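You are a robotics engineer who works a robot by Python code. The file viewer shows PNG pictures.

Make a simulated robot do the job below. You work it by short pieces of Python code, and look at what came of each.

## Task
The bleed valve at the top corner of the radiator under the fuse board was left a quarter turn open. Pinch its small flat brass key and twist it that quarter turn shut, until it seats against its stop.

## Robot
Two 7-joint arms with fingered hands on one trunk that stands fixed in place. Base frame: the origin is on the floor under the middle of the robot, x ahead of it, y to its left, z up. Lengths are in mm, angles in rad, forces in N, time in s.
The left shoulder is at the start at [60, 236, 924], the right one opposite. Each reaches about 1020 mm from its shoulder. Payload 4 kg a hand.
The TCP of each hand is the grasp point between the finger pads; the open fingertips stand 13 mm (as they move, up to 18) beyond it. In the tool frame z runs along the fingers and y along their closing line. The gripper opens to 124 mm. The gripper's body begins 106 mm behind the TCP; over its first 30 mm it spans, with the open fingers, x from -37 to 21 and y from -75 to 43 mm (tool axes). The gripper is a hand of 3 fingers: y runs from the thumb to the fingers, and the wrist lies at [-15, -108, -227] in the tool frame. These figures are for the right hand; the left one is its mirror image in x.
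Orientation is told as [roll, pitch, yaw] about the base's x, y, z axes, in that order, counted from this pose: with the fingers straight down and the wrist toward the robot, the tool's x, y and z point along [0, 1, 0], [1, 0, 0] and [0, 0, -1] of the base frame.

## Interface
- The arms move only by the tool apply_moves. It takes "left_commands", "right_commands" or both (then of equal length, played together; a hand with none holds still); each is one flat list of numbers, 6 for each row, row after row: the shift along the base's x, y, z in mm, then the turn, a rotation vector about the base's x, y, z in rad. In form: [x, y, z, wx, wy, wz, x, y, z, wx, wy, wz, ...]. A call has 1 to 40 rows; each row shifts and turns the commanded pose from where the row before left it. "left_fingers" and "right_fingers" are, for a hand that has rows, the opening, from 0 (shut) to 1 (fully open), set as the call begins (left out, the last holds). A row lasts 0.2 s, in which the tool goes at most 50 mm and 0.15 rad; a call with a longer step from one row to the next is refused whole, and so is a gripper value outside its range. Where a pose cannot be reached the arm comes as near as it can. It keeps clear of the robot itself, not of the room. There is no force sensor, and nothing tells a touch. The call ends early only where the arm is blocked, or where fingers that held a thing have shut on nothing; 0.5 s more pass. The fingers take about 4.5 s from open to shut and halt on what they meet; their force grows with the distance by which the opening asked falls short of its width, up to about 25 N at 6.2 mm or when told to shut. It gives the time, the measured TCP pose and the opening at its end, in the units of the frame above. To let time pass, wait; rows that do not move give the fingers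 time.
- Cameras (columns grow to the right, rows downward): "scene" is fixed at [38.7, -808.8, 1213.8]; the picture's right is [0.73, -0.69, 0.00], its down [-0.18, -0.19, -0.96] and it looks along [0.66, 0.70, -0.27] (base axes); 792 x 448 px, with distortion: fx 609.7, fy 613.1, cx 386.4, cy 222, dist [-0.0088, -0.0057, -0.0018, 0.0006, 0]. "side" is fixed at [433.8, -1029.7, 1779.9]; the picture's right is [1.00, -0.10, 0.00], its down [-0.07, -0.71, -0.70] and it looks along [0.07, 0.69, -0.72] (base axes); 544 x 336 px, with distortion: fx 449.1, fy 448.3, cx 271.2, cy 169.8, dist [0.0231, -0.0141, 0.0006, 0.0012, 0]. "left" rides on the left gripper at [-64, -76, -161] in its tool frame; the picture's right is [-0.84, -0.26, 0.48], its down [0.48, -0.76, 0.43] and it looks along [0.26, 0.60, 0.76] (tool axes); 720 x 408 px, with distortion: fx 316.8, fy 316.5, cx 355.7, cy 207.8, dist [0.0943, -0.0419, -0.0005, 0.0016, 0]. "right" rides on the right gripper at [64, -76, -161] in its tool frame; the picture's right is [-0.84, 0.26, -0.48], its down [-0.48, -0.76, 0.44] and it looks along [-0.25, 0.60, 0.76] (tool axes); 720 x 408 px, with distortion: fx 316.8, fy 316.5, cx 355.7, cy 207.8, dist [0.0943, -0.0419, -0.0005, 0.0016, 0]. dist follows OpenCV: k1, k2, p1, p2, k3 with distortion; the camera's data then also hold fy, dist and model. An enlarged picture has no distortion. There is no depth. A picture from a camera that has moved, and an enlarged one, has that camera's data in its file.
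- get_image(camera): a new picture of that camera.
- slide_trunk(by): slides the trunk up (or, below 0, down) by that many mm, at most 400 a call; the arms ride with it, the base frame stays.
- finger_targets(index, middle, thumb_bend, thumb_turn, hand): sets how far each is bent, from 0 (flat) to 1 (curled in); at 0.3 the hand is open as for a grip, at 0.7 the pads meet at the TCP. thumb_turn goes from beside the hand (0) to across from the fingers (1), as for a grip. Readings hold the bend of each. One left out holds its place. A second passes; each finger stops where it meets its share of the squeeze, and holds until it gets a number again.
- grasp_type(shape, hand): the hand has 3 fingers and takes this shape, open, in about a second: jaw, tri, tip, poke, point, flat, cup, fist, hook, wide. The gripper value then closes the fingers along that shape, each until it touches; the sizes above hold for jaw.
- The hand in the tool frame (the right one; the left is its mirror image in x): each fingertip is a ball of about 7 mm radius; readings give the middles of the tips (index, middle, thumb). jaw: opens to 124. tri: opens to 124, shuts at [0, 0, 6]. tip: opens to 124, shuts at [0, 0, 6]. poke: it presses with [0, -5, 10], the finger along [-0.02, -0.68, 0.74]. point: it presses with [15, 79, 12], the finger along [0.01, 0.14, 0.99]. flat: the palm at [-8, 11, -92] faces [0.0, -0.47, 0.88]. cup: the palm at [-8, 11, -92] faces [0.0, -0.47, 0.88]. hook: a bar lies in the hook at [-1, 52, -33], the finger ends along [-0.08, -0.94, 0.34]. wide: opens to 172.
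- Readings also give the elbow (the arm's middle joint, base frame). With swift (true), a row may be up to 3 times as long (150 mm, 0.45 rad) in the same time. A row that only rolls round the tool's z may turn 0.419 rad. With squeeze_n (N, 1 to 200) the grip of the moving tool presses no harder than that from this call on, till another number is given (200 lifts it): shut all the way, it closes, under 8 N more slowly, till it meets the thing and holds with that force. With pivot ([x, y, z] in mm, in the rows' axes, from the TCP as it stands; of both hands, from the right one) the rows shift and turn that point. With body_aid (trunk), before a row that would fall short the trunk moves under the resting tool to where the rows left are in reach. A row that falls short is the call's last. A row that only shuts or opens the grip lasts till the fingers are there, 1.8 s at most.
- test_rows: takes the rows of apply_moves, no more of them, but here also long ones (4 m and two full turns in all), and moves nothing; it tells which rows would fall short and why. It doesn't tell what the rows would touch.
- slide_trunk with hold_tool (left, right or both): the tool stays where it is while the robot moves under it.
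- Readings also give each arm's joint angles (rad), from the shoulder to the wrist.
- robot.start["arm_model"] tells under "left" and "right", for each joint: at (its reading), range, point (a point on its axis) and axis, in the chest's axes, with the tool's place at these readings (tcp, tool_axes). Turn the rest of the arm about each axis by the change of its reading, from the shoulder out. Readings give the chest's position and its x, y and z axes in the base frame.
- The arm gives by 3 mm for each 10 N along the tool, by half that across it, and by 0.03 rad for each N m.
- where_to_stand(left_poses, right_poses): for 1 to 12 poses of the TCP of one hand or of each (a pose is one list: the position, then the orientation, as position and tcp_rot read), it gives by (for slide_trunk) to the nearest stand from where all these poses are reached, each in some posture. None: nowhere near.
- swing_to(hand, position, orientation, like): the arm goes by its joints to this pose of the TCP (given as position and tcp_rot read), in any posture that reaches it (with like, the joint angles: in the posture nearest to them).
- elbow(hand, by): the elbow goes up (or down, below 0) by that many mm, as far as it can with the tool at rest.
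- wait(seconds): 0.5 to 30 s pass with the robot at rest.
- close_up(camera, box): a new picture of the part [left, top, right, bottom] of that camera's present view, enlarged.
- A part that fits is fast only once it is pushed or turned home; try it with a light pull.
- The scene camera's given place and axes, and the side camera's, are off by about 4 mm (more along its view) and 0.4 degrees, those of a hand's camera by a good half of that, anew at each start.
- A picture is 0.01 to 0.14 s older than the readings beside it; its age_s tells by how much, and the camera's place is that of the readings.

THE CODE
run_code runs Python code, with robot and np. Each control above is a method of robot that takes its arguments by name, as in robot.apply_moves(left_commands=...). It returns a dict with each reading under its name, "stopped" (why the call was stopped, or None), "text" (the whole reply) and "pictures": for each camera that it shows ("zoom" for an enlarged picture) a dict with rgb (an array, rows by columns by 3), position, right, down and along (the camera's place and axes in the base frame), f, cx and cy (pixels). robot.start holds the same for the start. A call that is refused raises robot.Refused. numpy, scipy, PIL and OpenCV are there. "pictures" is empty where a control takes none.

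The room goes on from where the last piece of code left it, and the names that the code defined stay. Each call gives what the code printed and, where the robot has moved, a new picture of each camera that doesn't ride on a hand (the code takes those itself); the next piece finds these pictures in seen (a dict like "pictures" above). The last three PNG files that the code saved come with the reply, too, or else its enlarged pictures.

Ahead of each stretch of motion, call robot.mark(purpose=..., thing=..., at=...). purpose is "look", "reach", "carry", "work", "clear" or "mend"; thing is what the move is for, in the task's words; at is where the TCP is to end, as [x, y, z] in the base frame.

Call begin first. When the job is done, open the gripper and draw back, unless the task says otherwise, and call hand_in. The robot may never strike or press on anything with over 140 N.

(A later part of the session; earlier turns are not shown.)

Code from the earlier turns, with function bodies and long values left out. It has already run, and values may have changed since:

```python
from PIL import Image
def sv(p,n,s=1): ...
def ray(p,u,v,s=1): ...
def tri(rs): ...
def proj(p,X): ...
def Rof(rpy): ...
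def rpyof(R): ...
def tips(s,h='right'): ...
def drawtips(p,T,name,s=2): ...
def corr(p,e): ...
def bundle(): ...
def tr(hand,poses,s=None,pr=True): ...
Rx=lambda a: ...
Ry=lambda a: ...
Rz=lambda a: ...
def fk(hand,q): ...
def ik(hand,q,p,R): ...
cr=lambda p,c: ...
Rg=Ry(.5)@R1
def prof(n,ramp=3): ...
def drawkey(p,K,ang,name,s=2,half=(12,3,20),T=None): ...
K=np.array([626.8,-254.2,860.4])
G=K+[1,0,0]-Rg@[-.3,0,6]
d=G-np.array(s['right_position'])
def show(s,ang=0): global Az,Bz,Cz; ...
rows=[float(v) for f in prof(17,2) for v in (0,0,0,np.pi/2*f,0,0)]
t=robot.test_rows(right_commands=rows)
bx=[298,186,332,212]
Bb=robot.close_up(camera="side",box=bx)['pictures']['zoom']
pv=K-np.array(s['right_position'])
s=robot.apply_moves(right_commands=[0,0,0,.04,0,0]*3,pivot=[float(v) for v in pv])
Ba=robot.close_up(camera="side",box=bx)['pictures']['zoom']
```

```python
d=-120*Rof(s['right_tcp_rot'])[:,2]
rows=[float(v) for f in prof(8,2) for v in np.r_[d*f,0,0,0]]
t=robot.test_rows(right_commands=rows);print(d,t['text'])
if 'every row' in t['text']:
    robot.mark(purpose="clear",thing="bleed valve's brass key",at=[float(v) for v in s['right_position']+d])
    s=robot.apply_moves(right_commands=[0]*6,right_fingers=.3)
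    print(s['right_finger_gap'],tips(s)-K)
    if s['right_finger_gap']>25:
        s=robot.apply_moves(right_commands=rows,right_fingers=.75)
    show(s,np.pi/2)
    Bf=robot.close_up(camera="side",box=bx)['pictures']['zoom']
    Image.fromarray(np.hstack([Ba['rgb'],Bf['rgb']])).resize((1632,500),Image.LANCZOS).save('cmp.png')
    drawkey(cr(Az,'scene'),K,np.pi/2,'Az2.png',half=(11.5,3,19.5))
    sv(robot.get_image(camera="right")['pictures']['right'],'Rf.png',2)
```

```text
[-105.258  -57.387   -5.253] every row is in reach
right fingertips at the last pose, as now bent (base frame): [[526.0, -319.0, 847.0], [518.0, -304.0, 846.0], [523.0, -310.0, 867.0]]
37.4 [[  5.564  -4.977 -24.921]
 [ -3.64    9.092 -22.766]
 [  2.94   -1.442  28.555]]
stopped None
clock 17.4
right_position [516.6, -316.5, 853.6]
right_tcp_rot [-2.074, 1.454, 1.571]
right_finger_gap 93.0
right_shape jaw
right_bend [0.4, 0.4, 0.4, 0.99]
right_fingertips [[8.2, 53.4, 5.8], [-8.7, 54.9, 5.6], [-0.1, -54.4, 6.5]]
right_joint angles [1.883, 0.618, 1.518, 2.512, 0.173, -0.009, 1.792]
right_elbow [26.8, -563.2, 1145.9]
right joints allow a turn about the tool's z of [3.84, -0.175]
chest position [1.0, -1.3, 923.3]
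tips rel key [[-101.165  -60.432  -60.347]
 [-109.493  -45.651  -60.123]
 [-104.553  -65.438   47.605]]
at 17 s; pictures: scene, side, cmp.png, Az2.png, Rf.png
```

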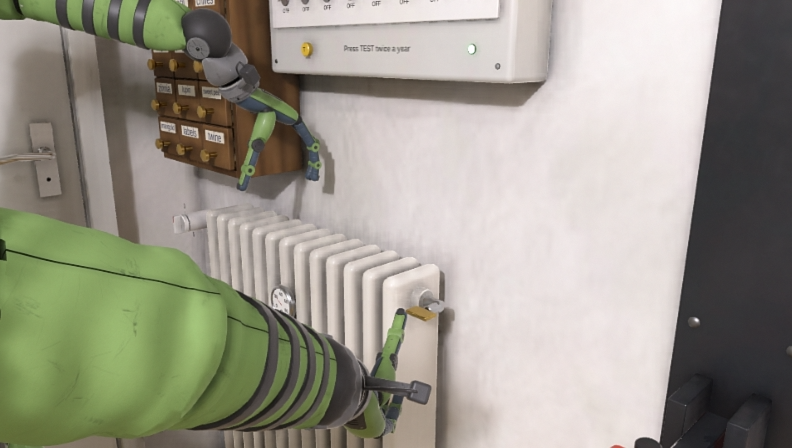

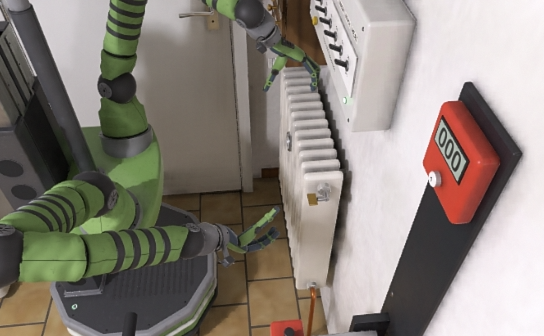

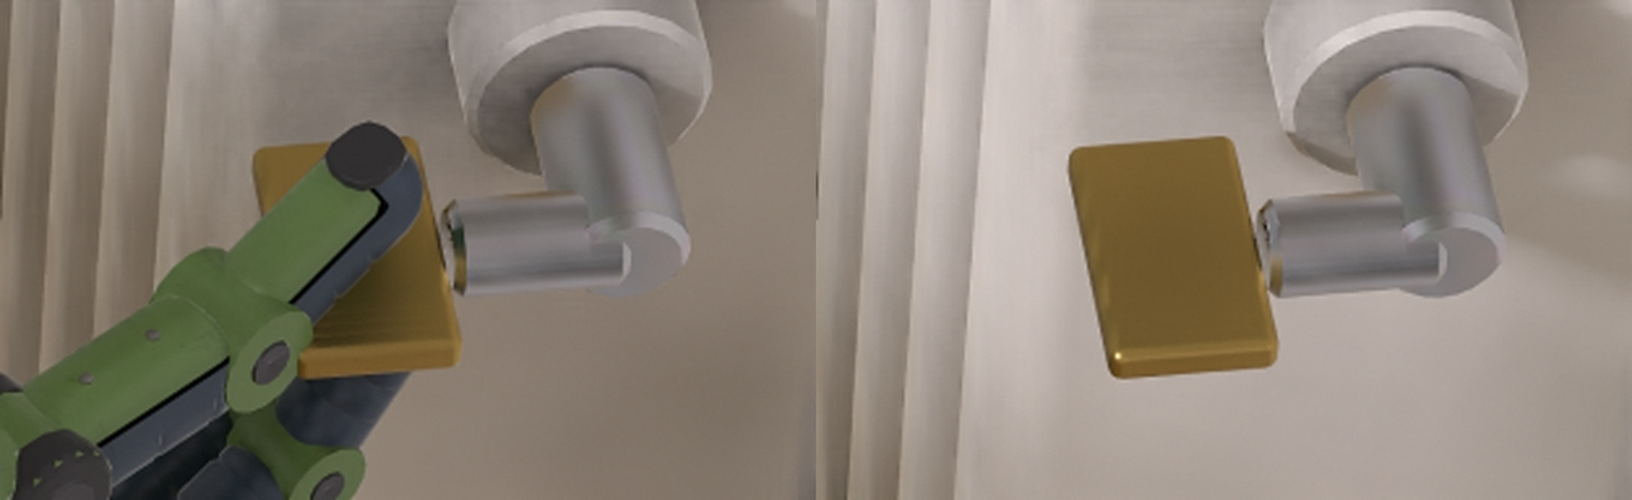

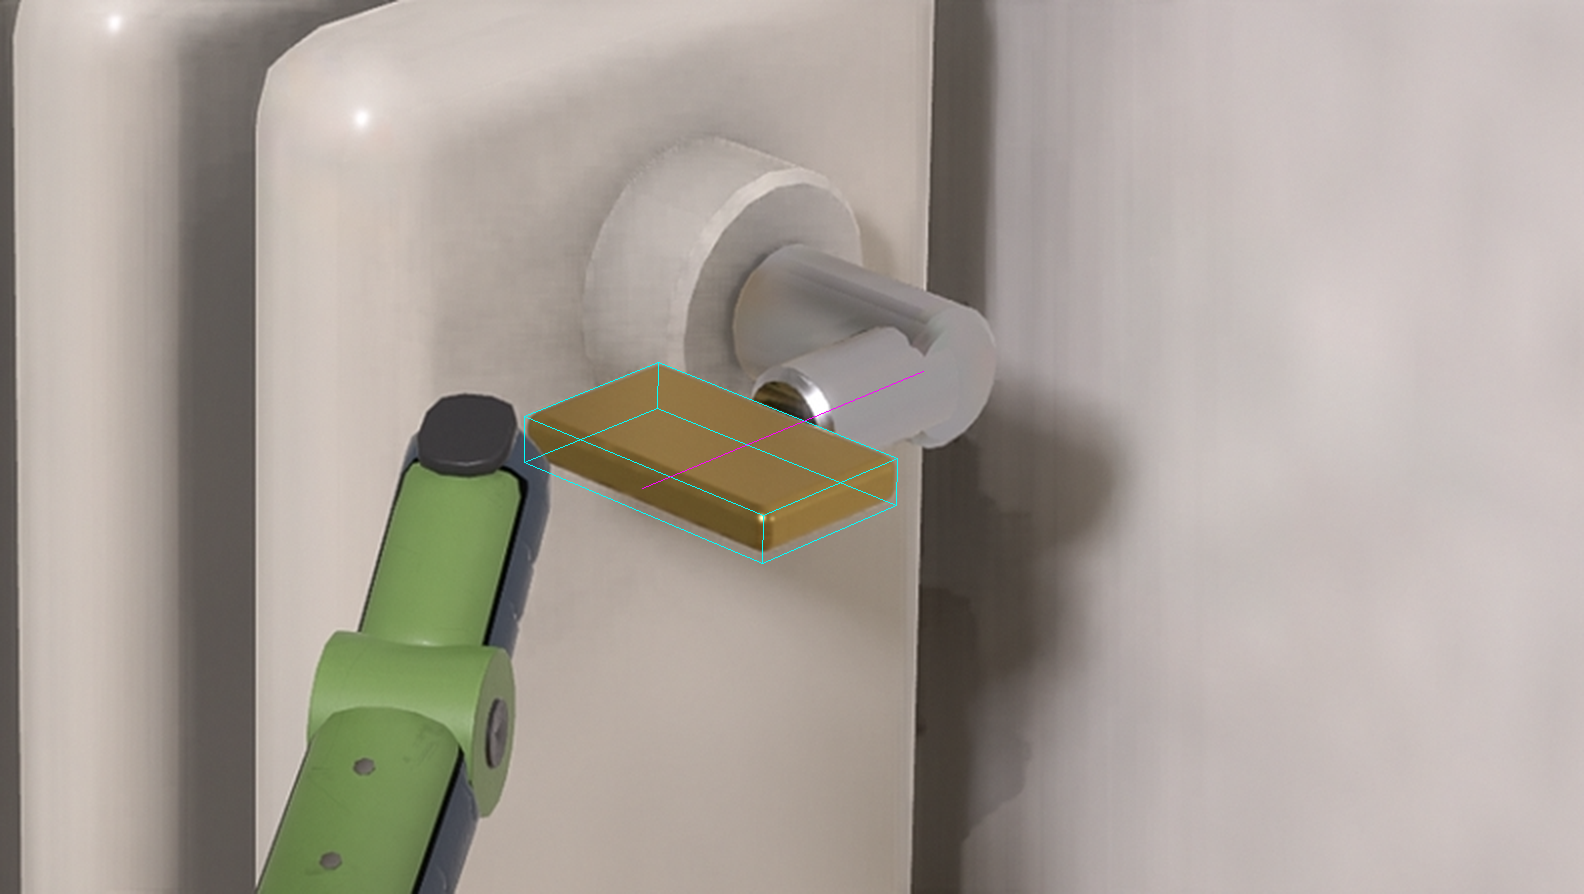

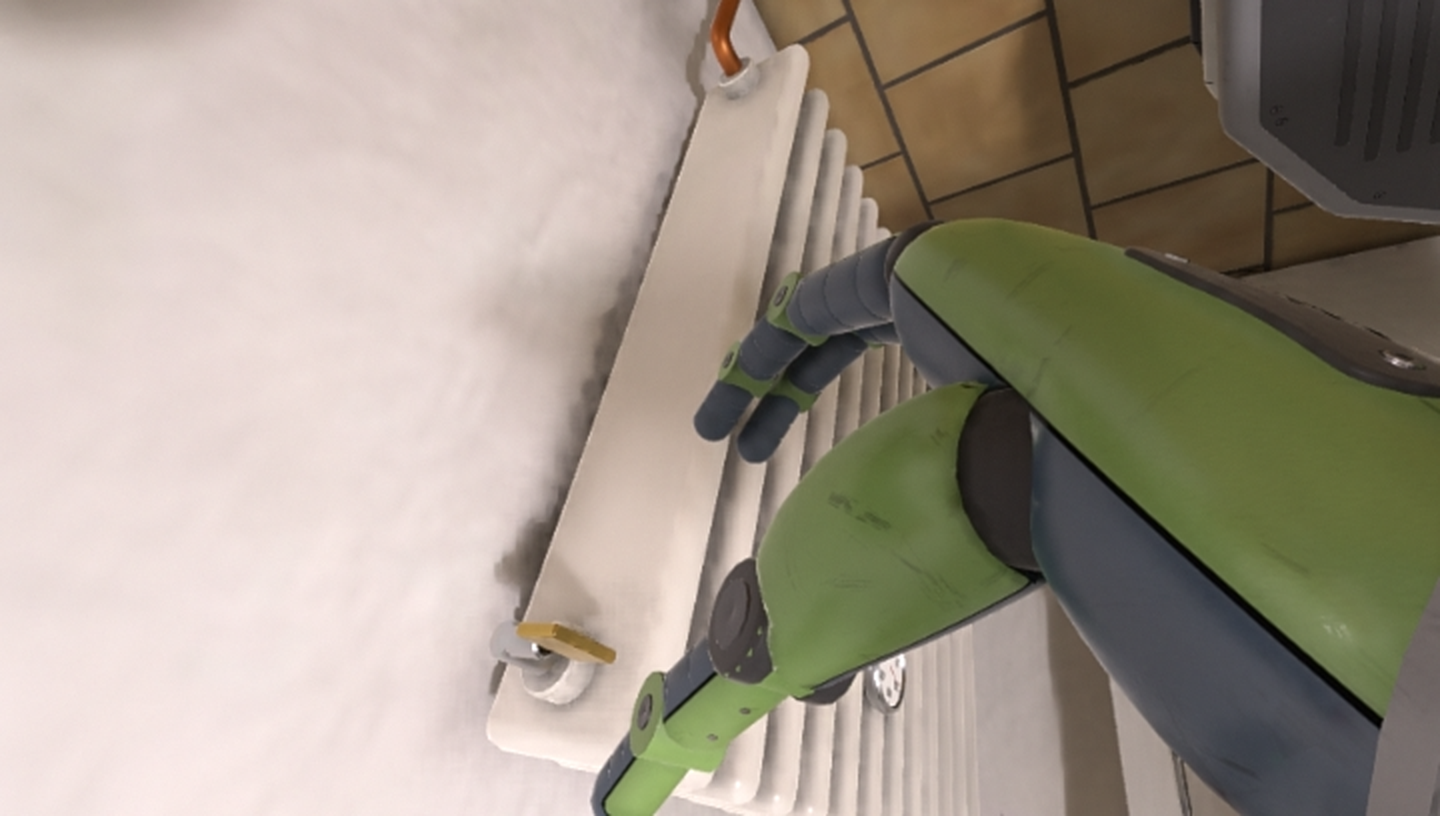

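Request:
hand_in()

```text
Handed in.
```

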